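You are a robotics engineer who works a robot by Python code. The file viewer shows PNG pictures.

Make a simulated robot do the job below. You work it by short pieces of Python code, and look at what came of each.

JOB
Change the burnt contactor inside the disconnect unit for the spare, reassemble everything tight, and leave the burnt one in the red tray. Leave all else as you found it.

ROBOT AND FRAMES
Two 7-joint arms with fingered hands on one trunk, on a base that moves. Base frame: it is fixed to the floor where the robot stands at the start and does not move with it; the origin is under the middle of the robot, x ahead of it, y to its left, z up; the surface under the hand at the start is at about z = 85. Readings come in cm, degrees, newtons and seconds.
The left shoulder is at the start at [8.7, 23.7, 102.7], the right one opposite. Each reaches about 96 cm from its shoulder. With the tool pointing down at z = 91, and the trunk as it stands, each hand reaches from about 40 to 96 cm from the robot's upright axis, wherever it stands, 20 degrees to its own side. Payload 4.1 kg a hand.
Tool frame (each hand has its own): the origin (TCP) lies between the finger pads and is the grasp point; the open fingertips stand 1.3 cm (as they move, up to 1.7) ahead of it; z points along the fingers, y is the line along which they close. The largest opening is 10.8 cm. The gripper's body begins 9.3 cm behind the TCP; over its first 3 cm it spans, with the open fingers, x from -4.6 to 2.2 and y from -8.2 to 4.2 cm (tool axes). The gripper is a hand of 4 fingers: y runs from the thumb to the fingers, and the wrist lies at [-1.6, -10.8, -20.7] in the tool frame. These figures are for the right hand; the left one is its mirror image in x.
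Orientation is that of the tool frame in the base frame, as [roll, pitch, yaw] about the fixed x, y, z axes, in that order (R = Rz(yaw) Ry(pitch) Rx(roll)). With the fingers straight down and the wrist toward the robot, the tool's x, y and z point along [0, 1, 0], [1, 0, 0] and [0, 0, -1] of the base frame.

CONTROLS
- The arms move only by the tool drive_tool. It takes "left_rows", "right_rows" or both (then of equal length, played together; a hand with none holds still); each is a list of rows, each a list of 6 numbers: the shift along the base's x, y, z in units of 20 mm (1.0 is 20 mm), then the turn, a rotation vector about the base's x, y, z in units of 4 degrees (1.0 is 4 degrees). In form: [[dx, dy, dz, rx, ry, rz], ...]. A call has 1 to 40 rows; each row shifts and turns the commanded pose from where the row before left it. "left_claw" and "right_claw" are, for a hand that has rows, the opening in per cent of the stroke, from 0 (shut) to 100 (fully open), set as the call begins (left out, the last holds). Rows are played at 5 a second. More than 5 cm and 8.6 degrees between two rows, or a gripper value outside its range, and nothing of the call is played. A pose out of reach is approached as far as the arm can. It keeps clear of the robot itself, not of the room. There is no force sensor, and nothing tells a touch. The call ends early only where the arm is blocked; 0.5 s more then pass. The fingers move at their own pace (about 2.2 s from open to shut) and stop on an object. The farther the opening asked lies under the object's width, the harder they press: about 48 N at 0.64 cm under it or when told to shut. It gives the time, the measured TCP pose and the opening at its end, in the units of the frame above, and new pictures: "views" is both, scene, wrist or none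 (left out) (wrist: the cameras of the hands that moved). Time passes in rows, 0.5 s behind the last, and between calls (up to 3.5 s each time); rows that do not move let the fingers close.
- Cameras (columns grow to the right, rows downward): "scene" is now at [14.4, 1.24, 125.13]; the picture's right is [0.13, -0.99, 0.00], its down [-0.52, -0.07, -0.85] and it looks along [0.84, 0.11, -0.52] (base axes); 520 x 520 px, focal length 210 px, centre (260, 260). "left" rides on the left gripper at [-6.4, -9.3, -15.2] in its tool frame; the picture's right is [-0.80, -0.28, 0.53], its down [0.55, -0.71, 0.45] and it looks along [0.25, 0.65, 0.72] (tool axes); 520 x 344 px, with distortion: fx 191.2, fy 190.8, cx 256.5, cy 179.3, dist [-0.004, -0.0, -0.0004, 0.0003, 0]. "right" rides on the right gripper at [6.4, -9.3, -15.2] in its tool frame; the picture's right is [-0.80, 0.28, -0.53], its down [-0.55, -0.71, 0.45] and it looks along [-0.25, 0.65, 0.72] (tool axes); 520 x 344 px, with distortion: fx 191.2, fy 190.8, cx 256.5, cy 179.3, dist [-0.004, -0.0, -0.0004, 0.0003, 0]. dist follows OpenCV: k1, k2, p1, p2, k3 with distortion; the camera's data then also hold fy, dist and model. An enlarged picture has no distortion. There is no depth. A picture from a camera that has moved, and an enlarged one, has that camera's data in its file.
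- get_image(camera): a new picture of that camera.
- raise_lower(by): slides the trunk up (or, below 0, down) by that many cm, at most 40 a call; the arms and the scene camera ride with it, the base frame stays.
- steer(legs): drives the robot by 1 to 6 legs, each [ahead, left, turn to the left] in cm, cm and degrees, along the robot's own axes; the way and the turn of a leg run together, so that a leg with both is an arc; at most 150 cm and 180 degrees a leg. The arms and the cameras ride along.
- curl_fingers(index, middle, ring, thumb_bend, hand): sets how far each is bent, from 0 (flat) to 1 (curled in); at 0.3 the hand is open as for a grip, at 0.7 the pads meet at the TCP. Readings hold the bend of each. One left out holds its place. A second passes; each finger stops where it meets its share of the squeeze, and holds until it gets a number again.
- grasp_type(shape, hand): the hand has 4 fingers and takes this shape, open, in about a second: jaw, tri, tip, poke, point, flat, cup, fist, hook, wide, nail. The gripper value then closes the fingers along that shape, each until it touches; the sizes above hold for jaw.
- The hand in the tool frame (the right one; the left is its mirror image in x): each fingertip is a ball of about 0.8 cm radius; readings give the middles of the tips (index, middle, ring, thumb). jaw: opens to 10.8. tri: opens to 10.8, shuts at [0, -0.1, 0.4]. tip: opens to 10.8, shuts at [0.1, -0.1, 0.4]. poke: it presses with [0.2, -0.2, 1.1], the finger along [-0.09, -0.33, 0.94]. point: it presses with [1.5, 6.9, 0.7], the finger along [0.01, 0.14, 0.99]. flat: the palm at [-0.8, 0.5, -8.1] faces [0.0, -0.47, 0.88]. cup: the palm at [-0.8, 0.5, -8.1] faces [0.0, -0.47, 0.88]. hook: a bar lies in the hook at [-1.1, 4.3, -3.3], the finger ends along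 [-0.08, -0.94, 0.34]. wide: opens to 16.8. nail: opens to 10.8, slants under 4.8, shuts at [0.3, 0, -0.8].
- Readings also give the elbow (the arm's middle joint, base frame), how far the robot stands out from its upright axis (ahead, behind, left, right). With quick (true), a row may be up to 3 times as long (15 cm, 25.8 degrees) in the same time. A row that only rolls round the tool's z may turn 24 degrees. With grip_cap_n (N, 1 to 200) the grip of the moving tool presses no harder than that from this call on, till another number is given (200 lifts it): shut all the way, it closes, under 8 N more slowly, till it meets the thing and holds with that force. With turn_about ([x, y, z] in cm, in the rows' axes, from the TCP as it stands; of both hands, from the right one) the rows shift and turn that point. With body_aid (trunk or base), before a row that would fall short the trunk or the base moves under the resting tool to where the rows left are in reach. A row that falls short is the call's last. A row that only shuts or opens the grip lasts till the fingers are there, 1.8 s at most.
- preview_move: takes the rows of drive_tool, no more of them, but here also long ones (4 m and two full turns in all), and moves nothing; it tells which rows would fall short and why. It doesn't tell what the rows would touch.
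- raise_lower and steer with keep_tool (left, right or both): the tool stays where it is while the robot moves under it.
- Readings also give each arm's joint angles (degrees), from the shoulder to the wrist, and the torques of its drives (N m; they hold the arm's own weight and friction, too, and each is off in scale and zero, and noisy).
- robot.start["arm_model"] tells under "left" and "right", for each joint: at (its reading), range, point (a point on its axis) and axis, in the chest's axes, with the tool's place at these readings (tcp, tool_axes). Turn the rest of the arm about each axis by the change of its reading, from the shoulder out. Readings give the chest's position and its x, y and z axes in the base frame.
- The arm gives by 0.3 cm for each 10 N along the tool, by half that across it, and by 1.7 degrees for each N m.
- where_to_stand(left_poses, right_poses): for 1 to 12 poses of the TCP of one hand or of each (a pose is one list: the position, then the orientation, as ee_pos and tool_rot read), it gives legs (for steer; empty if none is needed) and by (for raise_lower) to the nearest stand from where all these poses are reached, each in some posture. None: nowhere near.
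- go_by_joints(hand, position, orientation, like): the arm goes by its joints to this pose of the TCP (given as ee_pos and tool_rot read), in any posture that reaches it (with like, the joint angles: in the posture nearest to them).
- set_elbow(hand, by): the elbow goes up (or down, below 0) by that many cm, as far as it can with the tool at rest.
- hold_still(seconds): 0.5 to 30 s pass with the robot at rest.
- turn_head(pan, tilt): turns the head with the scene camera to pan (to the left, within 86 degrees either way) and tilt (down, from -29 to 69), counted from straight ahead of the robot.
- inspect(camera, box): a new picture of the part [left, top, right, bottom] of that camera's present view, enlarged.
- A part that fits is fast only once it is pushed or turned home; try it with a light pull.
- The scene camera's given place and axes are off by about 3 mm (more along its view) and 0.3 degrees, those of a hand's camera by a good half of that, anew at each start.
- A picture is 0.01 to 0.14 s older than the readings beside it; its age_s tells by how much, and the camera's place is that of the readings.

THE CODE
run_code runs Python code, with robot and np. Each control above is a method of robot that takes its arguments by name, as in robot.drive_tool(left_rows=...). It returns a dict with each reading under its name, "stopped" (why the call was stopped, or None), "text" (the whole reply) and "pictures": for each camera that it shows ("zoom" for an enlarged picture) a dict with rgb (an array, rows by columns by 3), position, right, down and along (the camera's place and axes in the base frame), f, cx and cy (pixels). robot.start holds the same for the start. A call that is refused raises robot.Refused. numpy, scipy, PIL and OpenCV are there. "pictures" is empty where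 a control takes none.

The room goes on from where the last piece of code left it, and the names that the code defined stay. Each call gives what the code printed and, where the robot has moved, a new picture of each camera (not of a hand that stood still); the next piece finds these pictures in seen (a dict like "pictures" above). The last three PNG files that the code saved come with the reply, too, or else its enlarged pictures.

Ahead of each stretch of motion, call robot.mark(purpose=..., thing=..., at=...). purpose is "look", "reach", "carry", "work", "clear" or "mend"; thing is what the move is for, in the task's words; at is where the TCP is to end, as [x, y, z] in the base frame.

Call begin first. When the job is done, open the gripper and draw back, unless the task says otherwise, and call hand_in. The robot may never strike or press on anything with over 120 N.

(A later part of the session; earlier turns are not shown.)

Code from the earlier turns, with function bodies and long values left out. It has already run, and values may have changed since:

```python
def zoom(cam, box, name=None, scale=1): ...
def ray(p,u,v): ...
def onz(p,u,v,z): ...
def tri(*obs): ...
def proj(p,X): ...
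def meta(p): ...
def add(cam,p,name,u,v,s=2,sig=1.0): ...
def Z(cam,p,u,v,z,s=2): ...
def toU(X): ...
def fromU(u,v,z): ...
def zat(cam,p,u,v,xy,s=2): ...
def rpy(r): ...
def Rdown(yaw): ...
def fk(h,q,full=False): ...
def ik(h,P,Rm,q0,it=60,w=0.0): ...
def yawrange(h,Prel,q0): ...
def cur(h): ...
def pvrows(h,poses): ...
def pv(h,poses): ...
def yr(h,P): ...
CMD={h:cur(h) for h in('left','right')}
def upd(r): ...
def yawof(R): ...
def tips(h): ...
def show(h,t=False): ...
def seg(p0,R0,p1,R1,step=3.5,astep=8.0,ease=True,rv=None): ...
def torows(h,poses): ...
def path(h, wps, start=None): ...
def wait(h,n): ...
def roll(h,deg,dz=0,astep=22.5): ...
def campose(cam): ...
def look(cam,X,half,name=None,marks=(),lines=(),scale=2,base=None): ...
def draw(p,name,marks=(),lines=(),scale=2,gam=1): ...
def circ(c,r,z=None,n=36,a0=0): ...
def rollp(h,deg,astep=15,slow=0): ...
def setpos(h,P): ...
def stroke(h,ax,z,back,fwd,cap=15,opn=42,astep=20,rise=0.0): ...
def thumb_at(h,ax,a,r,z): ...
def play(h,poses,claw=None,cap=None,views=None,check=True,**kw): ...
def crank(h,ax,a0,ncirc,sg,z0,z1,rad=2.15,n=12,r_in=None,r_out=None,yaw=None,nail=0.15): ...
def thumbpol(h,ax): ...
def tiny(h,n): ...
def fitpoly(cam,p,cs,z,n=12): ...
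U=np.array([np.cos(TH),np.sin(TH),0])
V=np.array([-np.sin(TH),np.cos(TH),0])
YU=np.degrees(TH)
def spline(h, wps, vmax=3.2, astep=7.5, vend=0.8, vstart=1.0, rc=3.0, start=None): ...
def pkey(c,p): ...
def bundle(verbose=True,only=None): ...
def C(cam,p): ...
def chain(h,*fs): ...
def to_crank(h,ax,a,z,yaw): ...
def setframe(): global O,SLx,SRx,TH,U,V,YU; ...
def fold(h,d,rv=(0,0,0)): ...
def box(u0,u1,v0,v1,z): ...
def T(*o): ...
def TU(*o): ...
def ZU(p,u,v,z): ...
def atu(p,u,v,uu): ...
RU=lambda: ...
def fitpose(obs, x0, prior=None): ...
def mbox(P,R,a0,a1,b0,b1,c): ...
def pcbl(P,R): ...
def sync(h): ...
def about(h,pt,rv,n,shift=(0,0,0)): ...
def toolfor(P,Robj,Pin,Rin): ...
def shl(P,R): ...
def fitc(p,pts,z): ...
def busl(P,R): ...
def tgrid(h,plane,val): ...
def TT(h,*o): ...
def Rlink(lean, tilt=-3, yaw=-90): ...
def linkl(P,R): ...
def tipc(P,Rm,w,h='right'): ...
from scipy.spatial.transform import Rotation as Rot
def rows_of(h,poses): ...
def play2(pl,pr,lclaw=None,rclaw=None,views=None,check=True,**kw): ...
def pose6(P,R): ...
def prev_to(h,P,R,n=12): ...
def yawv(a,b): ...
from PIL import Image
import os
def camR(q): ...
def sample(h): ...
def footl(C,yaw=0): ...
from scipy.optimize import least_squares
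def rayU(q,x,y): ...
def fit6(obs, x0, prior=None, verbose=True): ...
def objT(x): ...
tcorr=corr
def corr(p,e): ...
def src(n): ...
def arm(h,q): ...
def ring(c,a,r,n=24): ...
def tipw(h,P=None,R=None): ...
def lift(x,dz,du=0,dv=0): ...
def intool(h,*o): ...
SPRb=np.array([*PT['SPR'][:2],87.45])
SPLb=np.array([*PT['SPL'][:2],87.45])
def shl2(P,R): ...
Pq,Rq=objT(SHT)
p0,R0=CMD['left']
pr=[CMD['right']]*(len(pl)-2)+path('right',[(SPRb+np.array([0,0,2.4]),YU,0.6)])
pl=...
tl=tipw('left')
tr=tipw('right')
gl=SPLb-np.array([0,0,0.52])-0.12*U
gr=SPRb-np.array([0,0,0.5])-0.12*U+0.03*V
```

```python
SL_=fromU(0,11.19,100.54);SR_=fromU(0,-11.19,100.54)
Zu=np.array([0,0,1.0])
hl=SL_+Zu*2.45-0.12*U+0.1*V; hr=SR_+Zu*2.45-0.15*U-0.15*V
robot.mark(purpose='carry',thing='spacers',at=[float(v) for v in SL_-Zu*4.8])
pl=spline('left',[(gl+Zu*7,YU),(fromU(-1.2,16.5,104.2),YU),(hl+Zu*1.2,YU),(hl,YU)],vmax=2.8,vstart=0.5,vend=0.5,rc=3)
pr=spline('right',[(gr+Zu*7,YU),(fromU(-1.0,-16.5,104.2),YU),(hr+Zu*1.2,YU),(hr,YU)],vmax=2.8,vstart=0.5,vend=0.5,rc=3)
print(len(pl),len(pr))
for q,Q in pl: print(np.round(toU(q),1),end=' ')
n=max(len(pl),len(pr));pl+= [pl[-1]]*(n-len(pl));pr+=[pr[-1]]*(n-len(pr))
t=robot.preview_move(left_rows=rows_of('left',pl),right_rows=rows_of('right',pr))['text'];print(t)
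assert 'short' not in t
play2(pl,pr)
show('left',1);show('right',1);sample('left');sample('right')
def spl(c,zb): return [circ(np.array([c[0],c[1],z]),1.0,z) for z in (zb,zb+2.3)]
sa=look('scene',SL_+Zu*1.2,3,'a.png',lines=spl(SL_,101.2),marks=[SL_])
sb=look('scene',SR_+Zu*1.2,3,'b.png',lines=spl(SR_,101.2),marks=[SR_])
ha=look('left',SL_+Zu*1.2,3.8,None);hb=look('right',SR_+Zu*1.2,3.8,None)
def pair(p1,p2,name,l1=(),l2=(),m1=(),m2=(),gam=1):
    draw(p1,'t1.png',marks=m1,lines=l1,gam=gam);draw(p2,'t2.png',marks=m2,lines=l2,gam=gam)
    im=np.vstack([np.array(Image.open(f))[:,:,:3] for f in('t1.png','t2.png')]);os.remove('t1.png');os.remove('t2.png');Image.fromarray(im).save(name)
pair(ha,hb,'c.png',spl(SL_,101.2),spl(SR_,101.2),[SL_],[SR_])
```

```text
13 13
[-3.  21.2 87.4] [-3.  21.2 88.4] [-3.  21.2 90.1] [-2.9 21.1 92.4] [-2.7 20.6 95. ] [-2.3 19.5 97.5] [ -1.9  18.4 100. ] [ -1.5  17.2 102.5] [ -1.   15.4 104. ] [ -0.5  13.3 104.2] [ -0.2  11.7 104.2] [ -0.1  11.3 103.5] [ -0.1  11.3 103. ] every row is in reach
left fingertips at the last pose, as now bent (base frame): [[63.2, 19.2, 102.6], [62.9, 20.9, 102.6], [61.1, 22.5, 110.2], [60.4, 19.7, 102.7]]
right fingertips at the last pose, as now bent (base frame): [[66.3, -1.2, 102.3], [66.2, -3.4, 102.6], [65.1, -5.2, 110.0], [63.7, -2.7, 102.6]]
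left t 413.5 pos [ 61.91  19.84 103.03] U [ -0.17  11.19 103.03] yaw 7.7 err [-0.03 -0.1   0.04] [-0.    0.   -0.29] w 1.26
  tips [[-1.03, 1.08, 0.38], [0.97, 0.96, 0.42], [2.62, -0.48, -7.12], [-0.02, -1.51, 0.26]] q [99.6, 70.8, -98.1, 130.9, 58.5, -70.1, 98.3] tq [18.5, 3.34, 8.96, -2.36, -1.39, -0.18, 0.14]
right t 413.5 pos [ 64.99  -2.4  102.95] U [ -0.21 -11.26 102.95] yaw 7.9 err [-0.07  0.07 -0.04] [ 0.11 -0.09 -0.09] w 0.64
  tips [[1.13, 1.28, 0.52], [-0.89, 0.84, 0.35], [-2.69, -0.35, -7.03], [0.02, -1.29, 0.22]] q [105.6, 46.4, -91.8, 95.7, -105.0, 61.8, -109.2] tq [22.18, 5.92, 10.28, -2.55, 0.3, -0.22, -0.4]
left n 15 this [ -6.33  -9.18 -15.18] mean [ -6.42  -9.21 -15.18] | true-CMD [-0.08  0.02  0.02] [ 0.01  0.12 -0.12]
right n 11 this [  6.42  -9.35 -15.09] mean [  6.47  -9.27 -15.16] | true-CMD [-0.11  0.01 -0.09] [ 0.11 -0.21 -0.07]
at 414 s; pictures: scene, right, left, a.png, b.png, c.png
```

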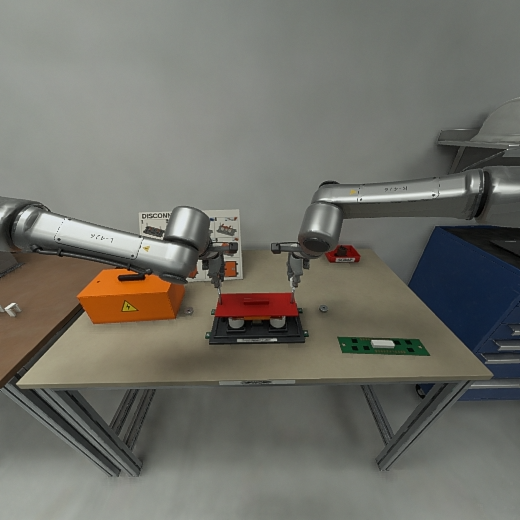

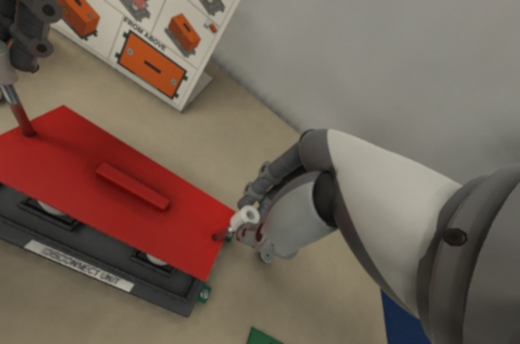

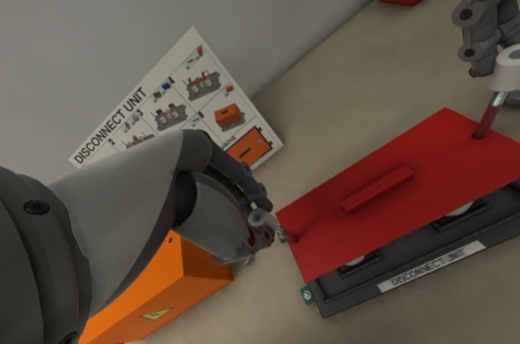

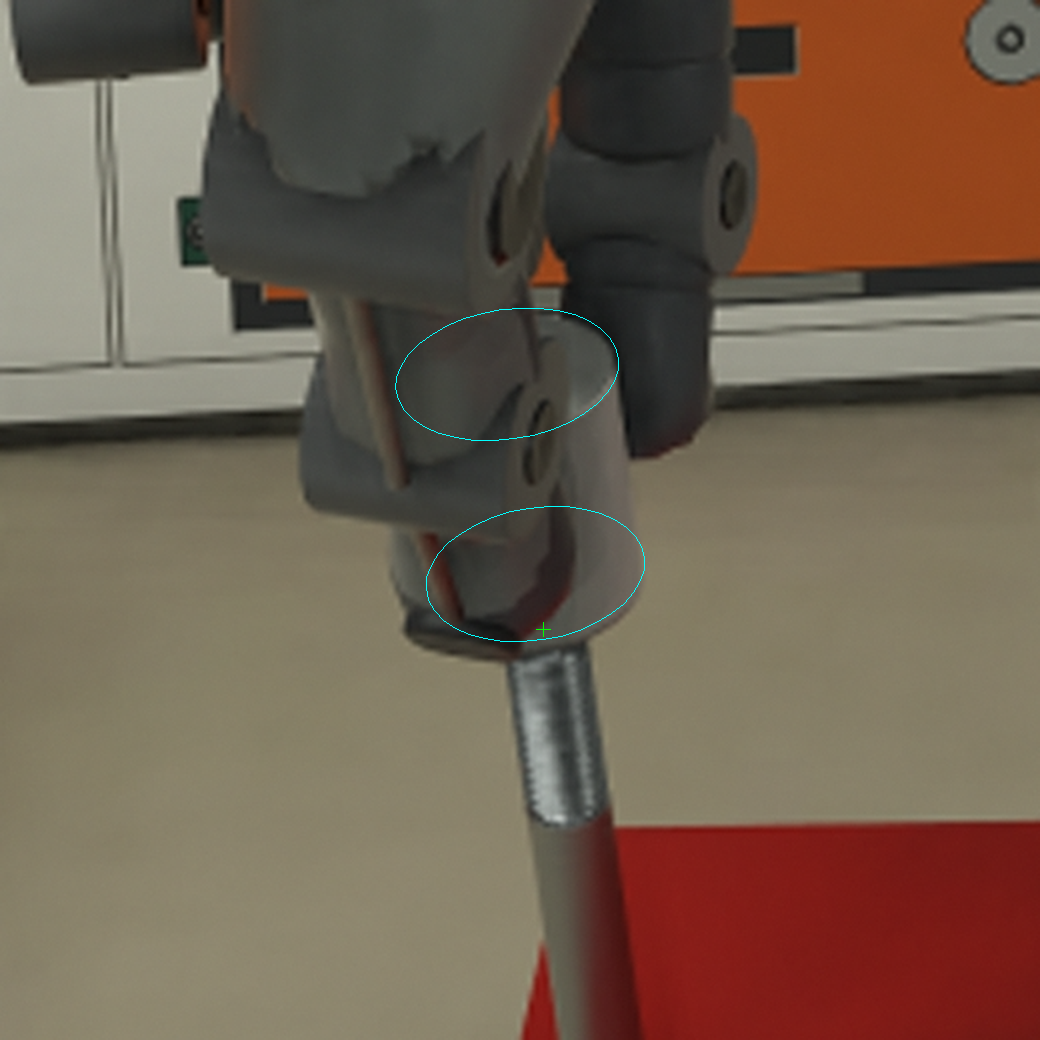

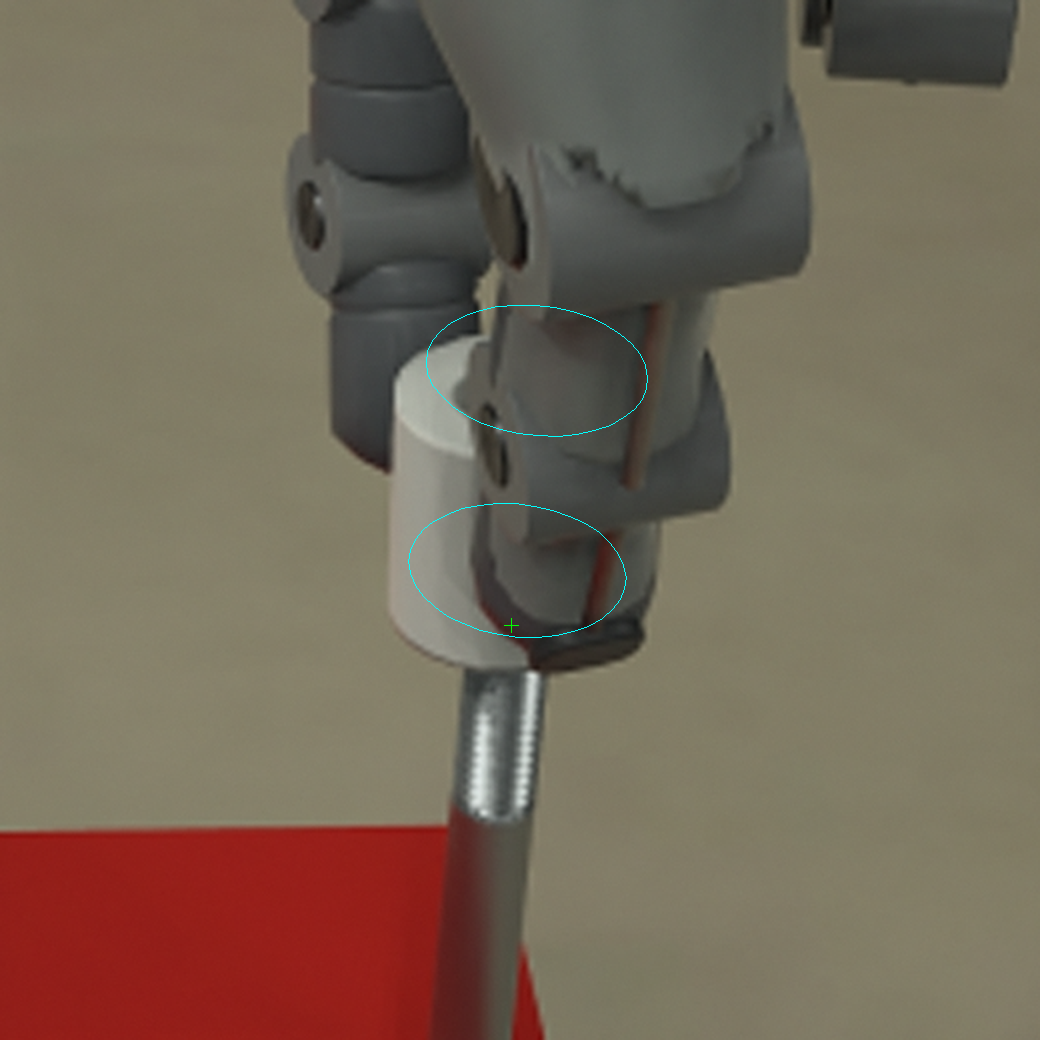

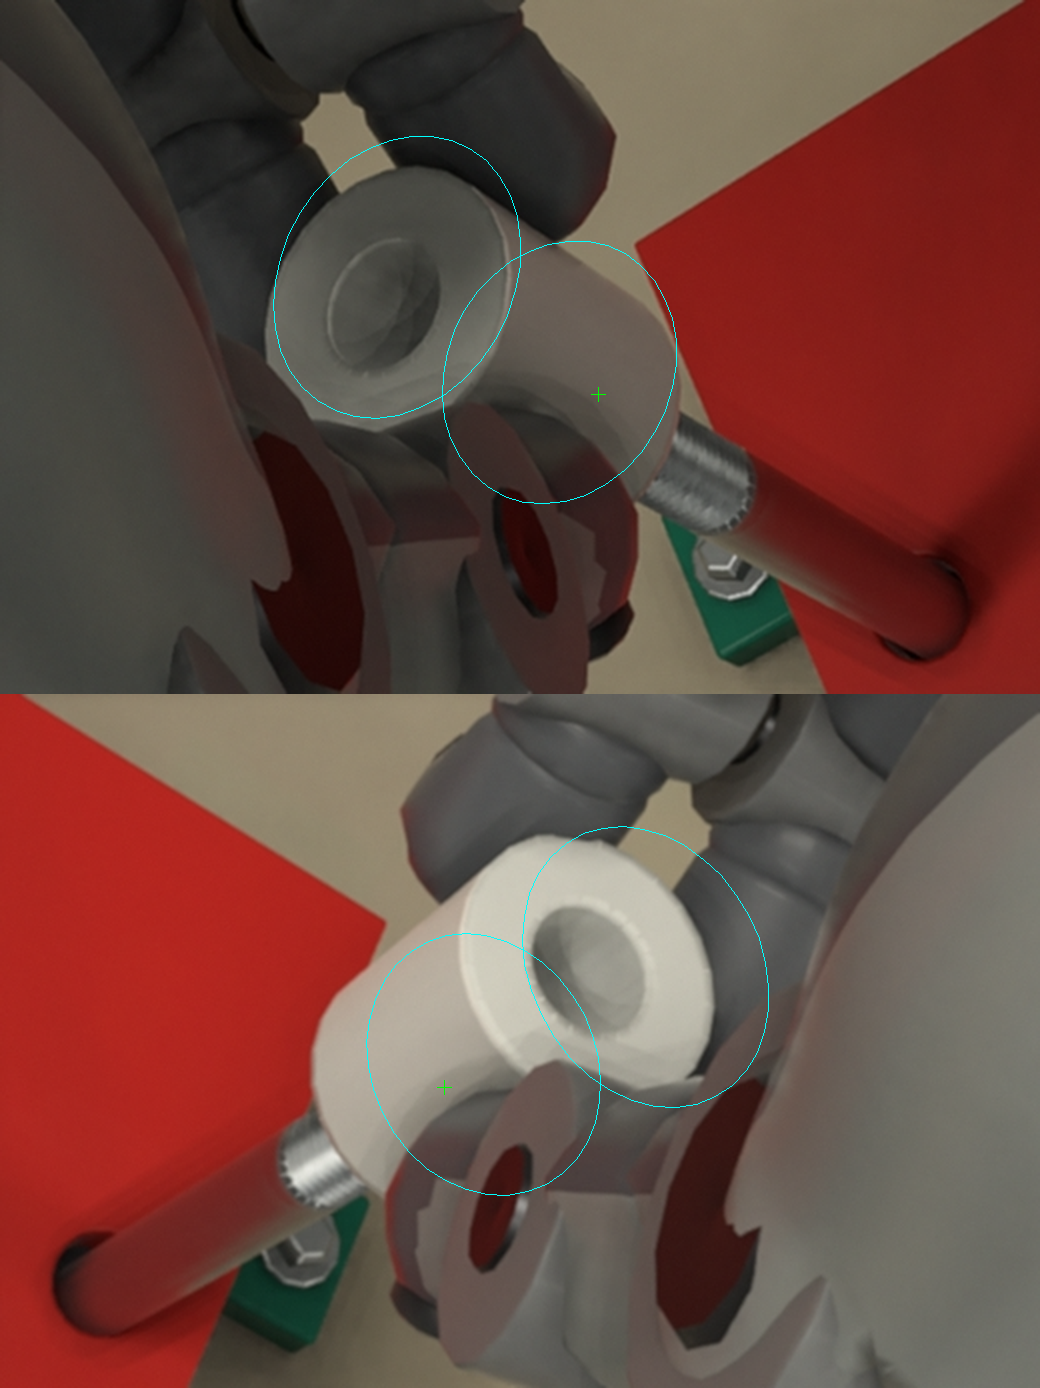

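```python
xa=look('right',SL_+Zu*0.5,5,None);xb_=look('left',SR_+Zu*0.8,5,None)
draw(xa,'a.png',lines=spl(SL_,101.2)+[circ(SL_-Zu*2,0.4,98.54)],marks=[SL_],gam=0.7)
draw(xb_,'b.png',lines=spl(SR_,101.2)+[circ(SR_-Zu*2,0.4,98.54)],marks=[SR_],gam=0.8)
```

```text
at 414 s; pictures: a.png, b.png
```

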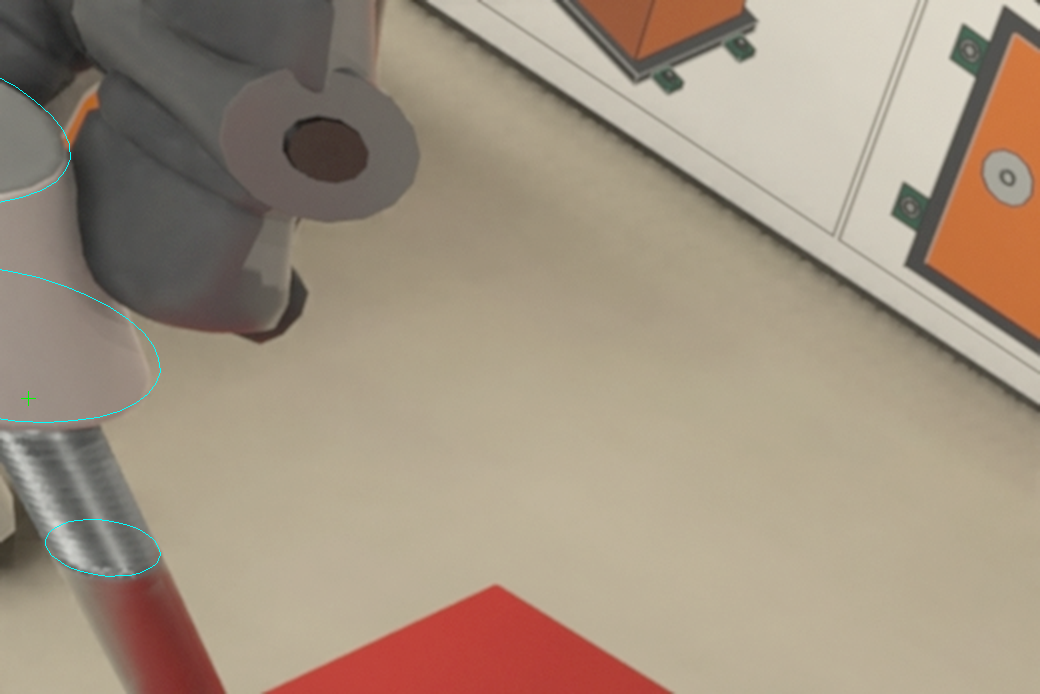

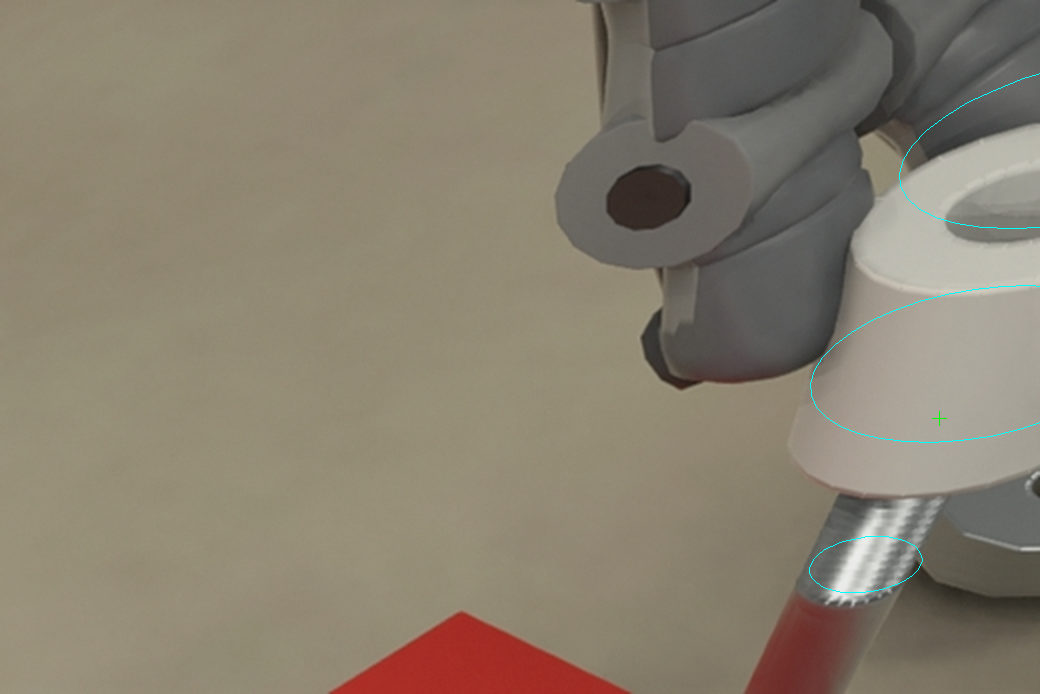

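```python
def pixof(q,X):
    uv=proj(C(q['cam'],q),X)[0]; return (np.array(uv)+0.5)*2-0.5
def fitcyl(obs,x0,r=1.0,hh=2.3,prior=(1,1,1,10,10),verbose=True):
    # x: bottom centre u,v,z, tilt rx, ry ; obs: (pic,x,y,kind) kind: 'ct' top centre,'t' top rim,'b' bottom rim,'s' side
    rs=[(rayU(o[0],o[1],o[2]),o[3],(o[4] if len(o)>4 else r)) for o in obs];x0=np.array(x0,float)
    def res(x):
        a=Rot.from_rotvec(np.radians([x[3],x[4],0])).apply([0,0,1]);out=[]
        for (b,d),k,rr in rs:
            if k=='s':
                n=np.cross(a,d);n/=np.linalg.norm(n);out.append((abs((b-x[:3])@n)-rr)/0.025);continue
            c=x[:3]+a*(hh if k in('t','ct') else (0 if k=='b' else k))
            if k=='ct':
                e=c-b;out+=list((e-d*(e@d))/0.02);continue
            e1=np.cross(a,[0,1,0]);e1/=np.linalg.norm(e1);e2=np.cross(a,e1)
            th=np.linspace(0,2*np.pi,720)[:,None];P=c+rr*(np.cos(th)*e1+np.sin(th)*e2)-b
            dist=np.linalg.norm(P-np.outer(P@d,d),axis=1).min()
            hit=b+d*((c-b)@a)/(d@a);out.append(np.sign(np.linalg.norm(hit-c)-rr)*dist/0.025)
        return np.r_[out,(x-x0)/np.array(prior)]
    s=least_squares(res,x0,diff_step=None,x_scale=[1,1,1,20,20],jac='3-point',method='trf') if False else least_squares(lambda y:res(x0+y-1),np.ones(5),diff_step=0.01)
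    x=x0+s.x-1
    if verbose: print('cyl',np.round(x,2),'sd',np.round(np.sqrt(np.diag(np.linalg.pinv(s.jac.T@s.jac))),2),'res',np.round(s.fun[:-5],1))
    return x
print('ha',pixof(ha,SL_-Zu*2),pixof(ha,SL_-Zu*6.64),'hb',pixof(hb,SR_-Zu*2),pixof(hb,SR_-Zu*6.64),'xb',pixof(xb_,SR_-Zu*2))
print(atu(sa,561,750,0),atu(sb,497.5,750,0))
draw(ha,'a.png',lines=[circ(SL_-Zu*2,0.42,98.54),circ(SL_-Zu*6.64,0.45,93.9)]);draw(hb,'b.png',lines=[circ(SR_-Zu*2,0.42,98.54),circ(SR_-Zu*6.64,0.45,93.9)])
```

```text
ha [714.17 462.48] [930.78 590.08] hb [329.78 463.33] [112.56 594.52] xb [865.41 565.02]
[ 0.   11.19 99.09] [ -0.   -11.17  99.04]
at 414 s; pictures: a.png, b.png
```

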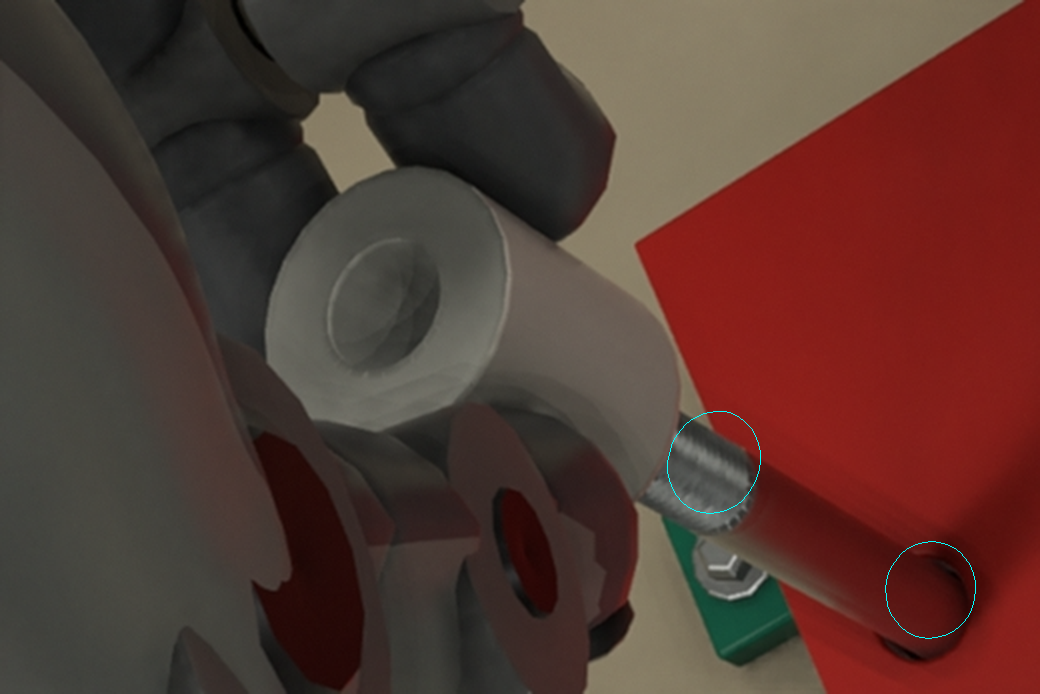

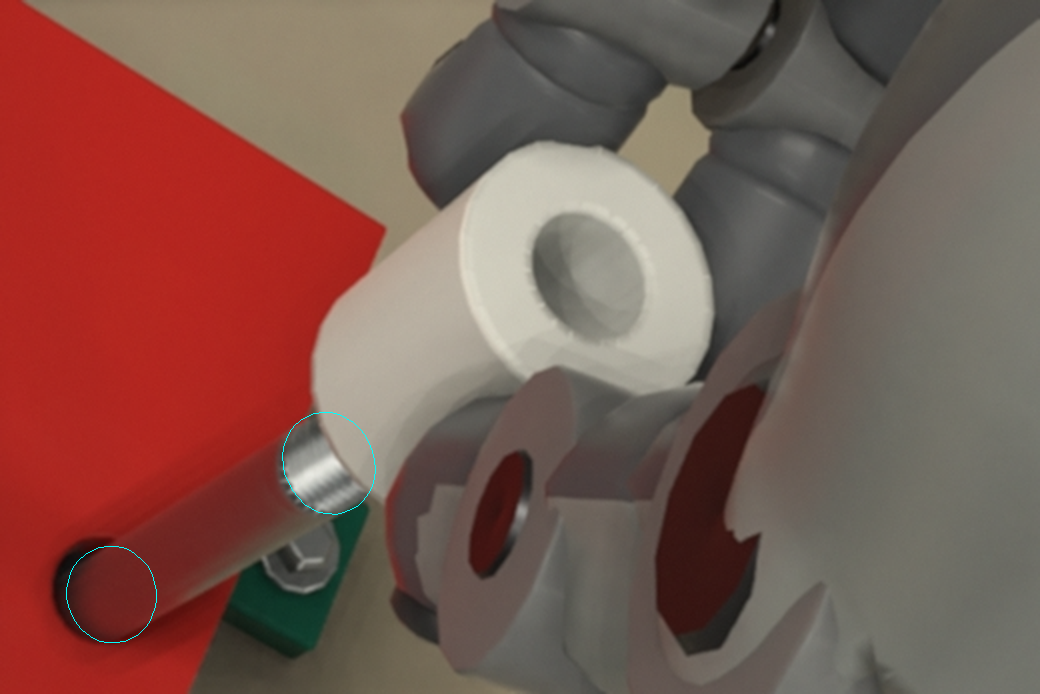

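```python
def sh(o,dx,dy): return [(a[0],a[1]-dx,a[2]-dy)+tuple(a[3:]) for a in o]
oL=sh([(ha,384,305,'ct'),(ha,430,167,'t'),(ha,513,270,'t'),(ha,266,330,'t'),(ha,600,270,'s'),(ha,662,322,'b'),(ha,681,390,'b'),(ha,662,465,'b')],-6,19)
oL+=[(sa,618,368,'t'),(sa,570,319,'t'),(sa,629,450,'s'),(sa,645,575,'b'),(sa,620,622,'b'),(sa,560,650,'b')]
oL+=[(xa,70,150,'t'),(xa,20,196,'t'),(xa,150,380,'b'),(xa,100,424,'b'),(xa,40,430,'b')]
xL=fitcyl(oL,[0,11.19,101.2,0,0])
oR=sh([(hb,589,274,'ct'),(hb,460,246,'t'),(hb,555,140,'t'),(hb,713,306,'t'),(hb,400,240,'s'),(hb,325,322,'b'),(hb,313,376,'b'),(hb,325,436,'b'),(hb,360,486,'b')],-3,0)
oR+=[(sb,394,393,'t'),(sb,470,338,'t'),(sb,391,520,'s'),(sb,400,635,'b'),(sb,450,663,'b'),(sb,500,669,'b')]
oR+=sh([(xb_,852,250,'t'),(xb_,940,295,'t'),(xb_,1000,131,'t'),(xb_,789,445,'b'),(xb_,830,488,'b'),(xb_,900,498,'b'),(xb_,1000,480,'b')],-11,12)
xR=fitcyl(oR,[0,-11.19,101.2,0,0])
```

```text
cyl [ -0.16  11.16 101.15  -1.67   3.35] sd [0.03 0.02 0.02 0.47 0.81] res [ 0.6 -1.9 -0.4 -0.5  0.4  1.7 -0.4 -0.6 -0.1  0.4  1.2  1.9  0.5 -0.3  1.2  1.4  1.3 -0.2  0.4  0.6  0.1]
cyl [ -0.23 -10.97 100.97  -1.98   2.82] sd [0.02 0.02 0.02 0.46 0.52] res [ 0.4  0.3  0.1 -0.  -0.3  0.4  0.5 -0.6  0.1  0.9  1.2 -0.2  0.5 -0.6  0.9  0.7 -0.1  0.5  0.4  2.3  0.4  0.4  0.2 -1.2]
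at 414 s; pictures: none, as the robot has not moved
```

```python
xL6=np.r_[xL,0];xR6=np.r_[xR,0];Bl=CMD['left'];Br=CMD['right']
def spw(z): return tcorr('left',xL6,[0,11.19,z,0,0,0],base=Bl),tcorr('right',xR6,[0,-11.19,z,0,0,0],base=Br)
robot.mark(purpose='work',thing='spacers',at=[float(v) for v in spw(93.93)[0][0]])
(a1,b1),(a2,b2)=spw(100.85),spw(99.6)
def lin(w0,w1,n): 
    rv=(w1[1]*w0[1].inv()).as_rotvec()
    return [(w0[0]+(w1[0]-w0[0])*(i+1)/n,Rot.from_rotvec(rv*(i+1)/n)*w0[1]) for i in range(n)]
pl=lin(Bl,a1,2)+[a1]+lin(a1,a2,5);pr=lin(Br,b1,2)+[b1]+lin(b1,b2,5)
play2(pl,pr)
show('left',1);show('right',1);sample('left');sample('right')
sa=look('scene',SL_,3,'a.png',lines=spl(SL_,99.6),marks=[SL_])
sb=look('scene',SR_,3,'b.png',lines=spl(SR_,99.6),marks=[SR_])
ha=look('left',SL_,3.8,None);hb=look('right',SR_,3.8,None)
pair(ha,hb,'c.png',spl(SL_,99.6),spl(SR_,99.6),[SL_],[SR_])
```

```text
left t 415.6 pos [ 61.97  19.81 101.49] U [ -0.11  11.16 101.49] yaw 7.8 err [-0.03 -0.11  0.05] [ 0.11  0.17 -0.14] w 1.26
  tips [[-1.03, 1.08, 0.38], [0.97, 0.96, 0.42], [2.62, -0.48, -7.12], [-0.02, -1.51, 0.26]] q [97.3, 69.5, -99.3, 132.3, 51.4, -72.4, 101.5] tq [18.42, 3.82, 8.76, -2.3, -1.35, -0.11, 0.03]
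right t 415.6 pos [ 65.31  -2.69 101.49] U [  0.07 -11.59 101.49] yaw 8.1 err [ 0.08  0.05 -0.12] [ 0.23 -0.05  0.16] w 0.7
  tips [[0.95, 1.28, 0.49], [-0.89, 0.84, 0.35], [-2.69, -0.35, -7.03], [0.03, -1.45, 0.39]] q [103.7, 47.4, -91.8, 97.9, -109.8, 58.9, -105.2] tq [20.88, 5.46, 10.24, -3.78, -0.47, -0.28, -0.24]
left n 16 this [ -6.32  -9.34 -15.38] mean [ -6.42  -9.21 -15.2 ] | true-CMD [-0.15 -0.07  0.23] [ 0.04  0.11 -0.18]
right n 12 this [  6.55  -9.16 -15.24] mean [  6.48  -9.26 -15.16] | true-CMD [ 0.17  0.13 -0.03] [ 0.23 -0.05  0.15]
at 416 s; pictures: scene, right, left, a.png, b.png, c.png
```

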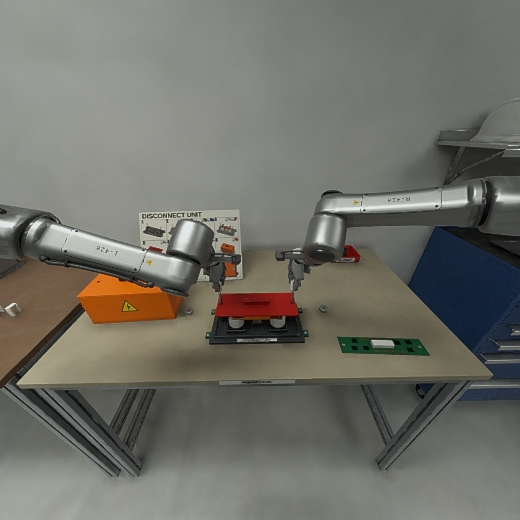

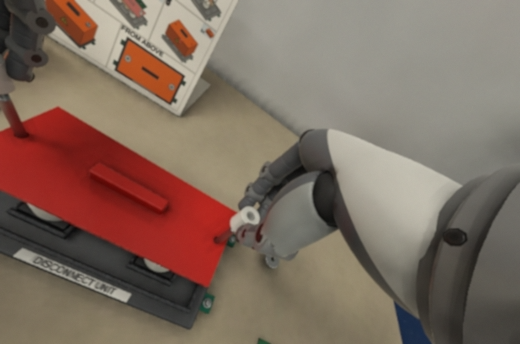

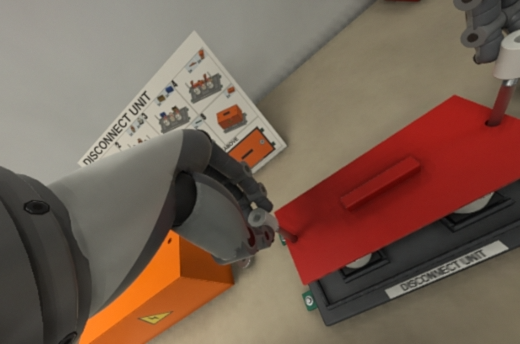

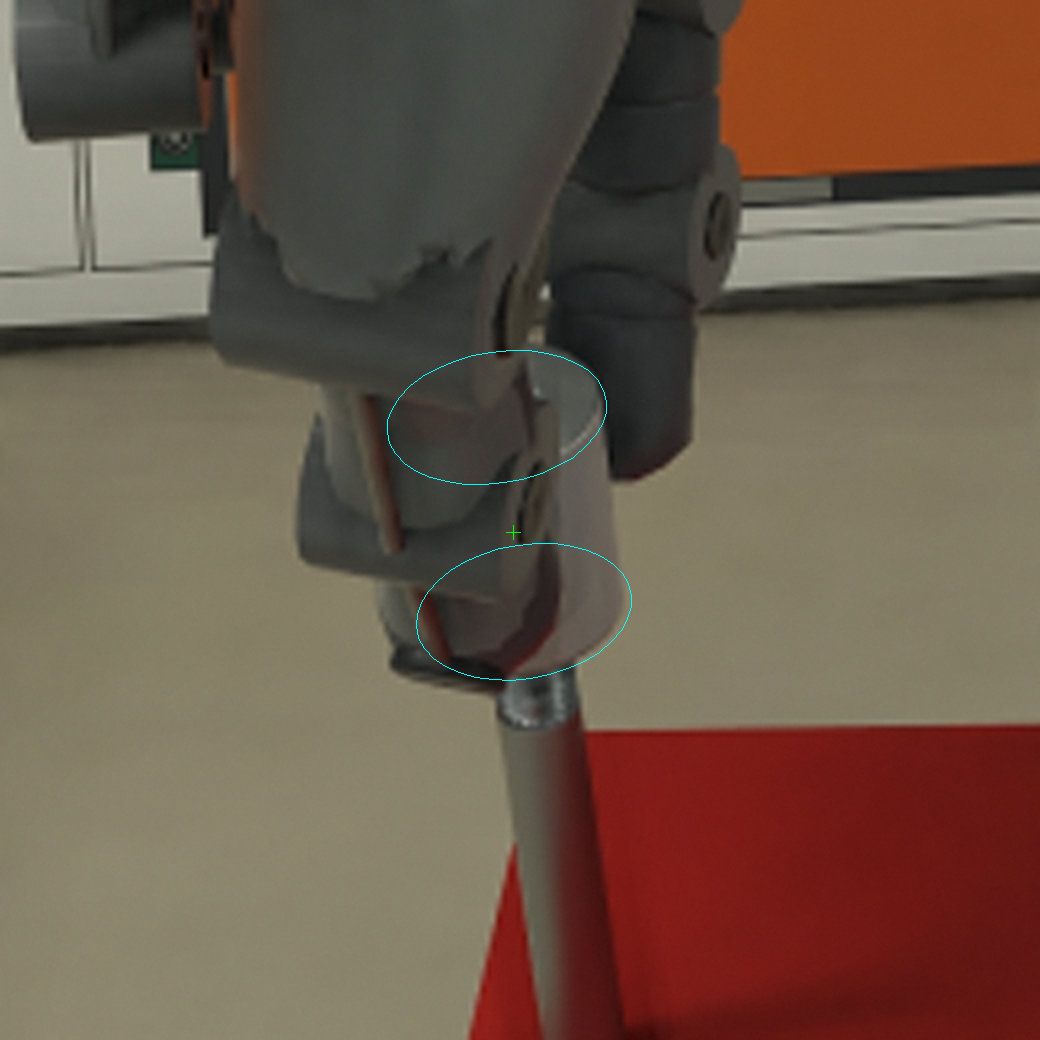

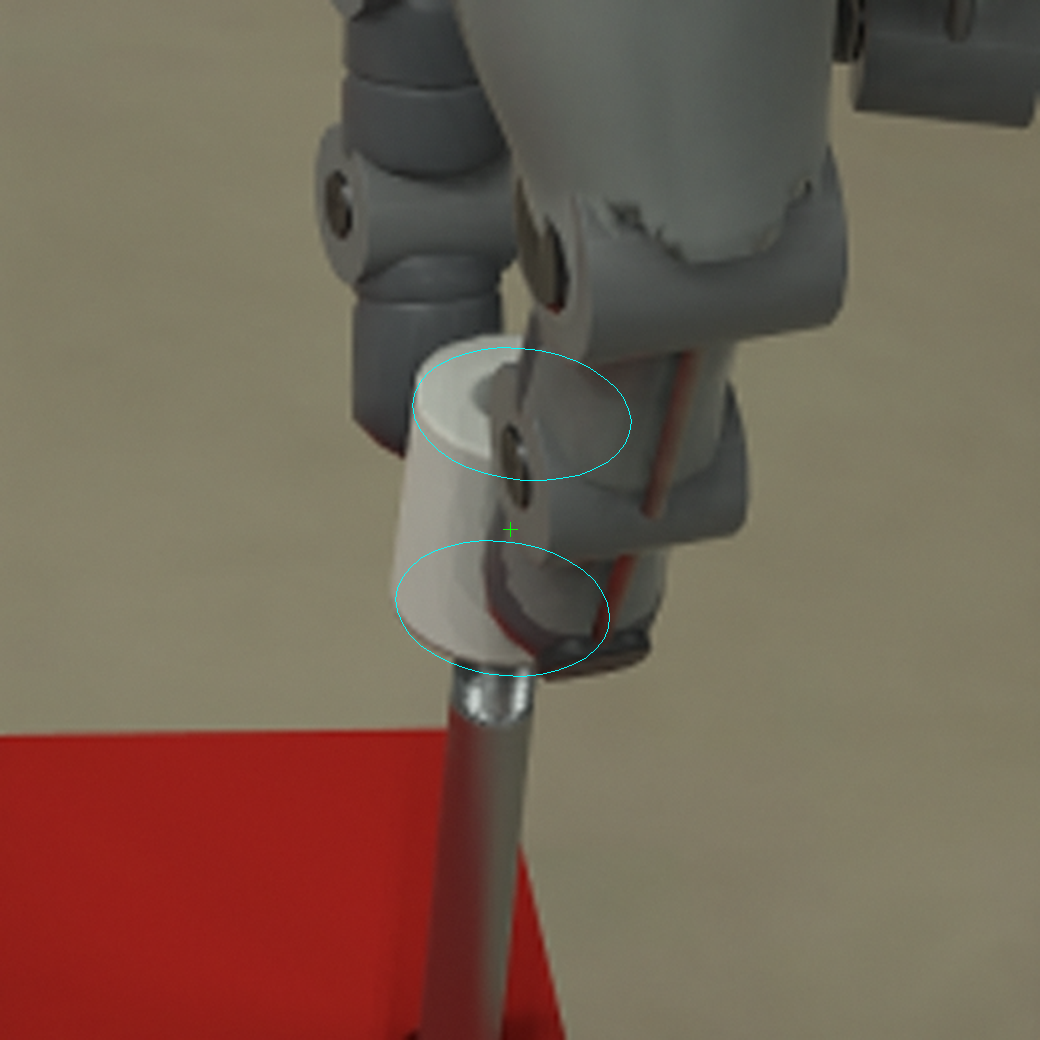

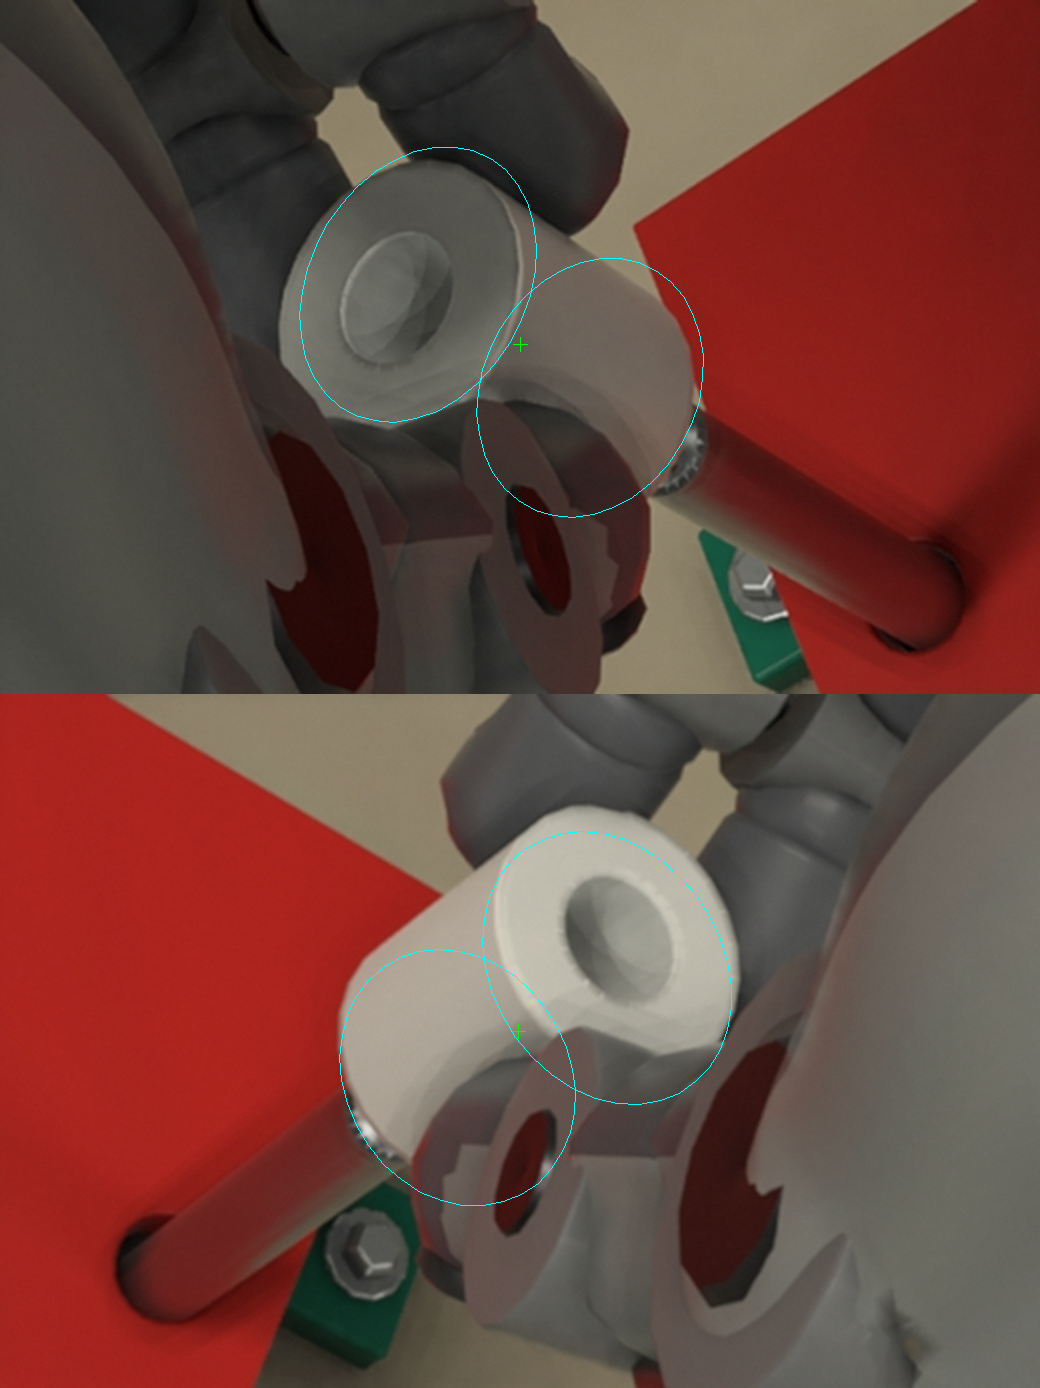

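```python
xR6=xR6+np.array([0.14,0.02,0.05,0,0.8,0]);xL6=xL6+np.array([0.0,0.03,0.08,0,0,0])
(a3,b3)=spw(99.2);(a4,b4)=spw(96.8)
pl=lin(CMD['left'],a3,2)+lin(a3,a4,6);pr=lin(CMD['right'],b3,2)+lin(b3,b4,6)
play2(pl,pr)
show('left',1);show('right',1);sample('left');sample('right')
sa=look('scene',SL_-2.5*Zu,3.5,'a.png',lines=spl(SL_,96.8),marks=[SL_])
sb=look('scene',SR_-2.5*Zu,3.5,'b.png',lines=spl(SR_,96.8),marks=[SR_])
ha=look('left',SL_-2*Zu,3.8,None);hb=look('right',SR_-2*Zu,3.8,None)
pair(ha,hb,'c.png',spl(SL_,96.8),spl(SR_,96.8),[SL_],[SR_])
```

```text
left t 417.9 pos [61.97 19.83 98.61] U [-0.11 11.18 98.61] yaw 7.7 err [-0.04 -0.06  0.05] [ 0.11  0.17 -0.24] w 1.21
  tips [[-1.03, 1.08, 0.38], [0.97, 0.96, 0.42], [2.62, -0.48, -7.12], [-0.03, -1.59, 0.37]] q [93.6, 68.2, -100.2, 131.8, 46.7, -72.1, 103.5] tq [19.11, 5.09, 8.35, -1.28, -1.34, -0.22, 0.07]
right t 417.9 pos [65.09 -2.67 98.58] U [ -0.15 -11.54  98.58] yaw 7.8 err [ 0.02  0.11 -0.17] [ 0.32  0.06 -0.15] w 0.66
  tips [[0.95, 1.28, 0.49], [-0.89, 0.84, 0.35], [-2.69, -0.35, -7.03], [0.07, -1.41, 0.39]] q [102.3, 46.2, -93.8, 99.5, -114.5, 57.7, -100.2] tq [22.56, 5.55, 11.09, -1.26, 0.21, 0.08, -0.44]
left n 17 this [ -6.31  -9.12 -15.08] mean [ -6.41  -9.21 -15.19] | true-CMD [ 0.02  0.08 -0.05] [ 0.14  0.18 -0.13]
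right n 13 this [  6.51  -9.26 -15.08] mean [  6.48  -9.26 -15.16] | true-CMD [ 0.01  0.16 -0.25] [ 0.39  0.09 -0.18]
at 418 s; pictures: scene, right, left, a.png, b.png, c.png
```

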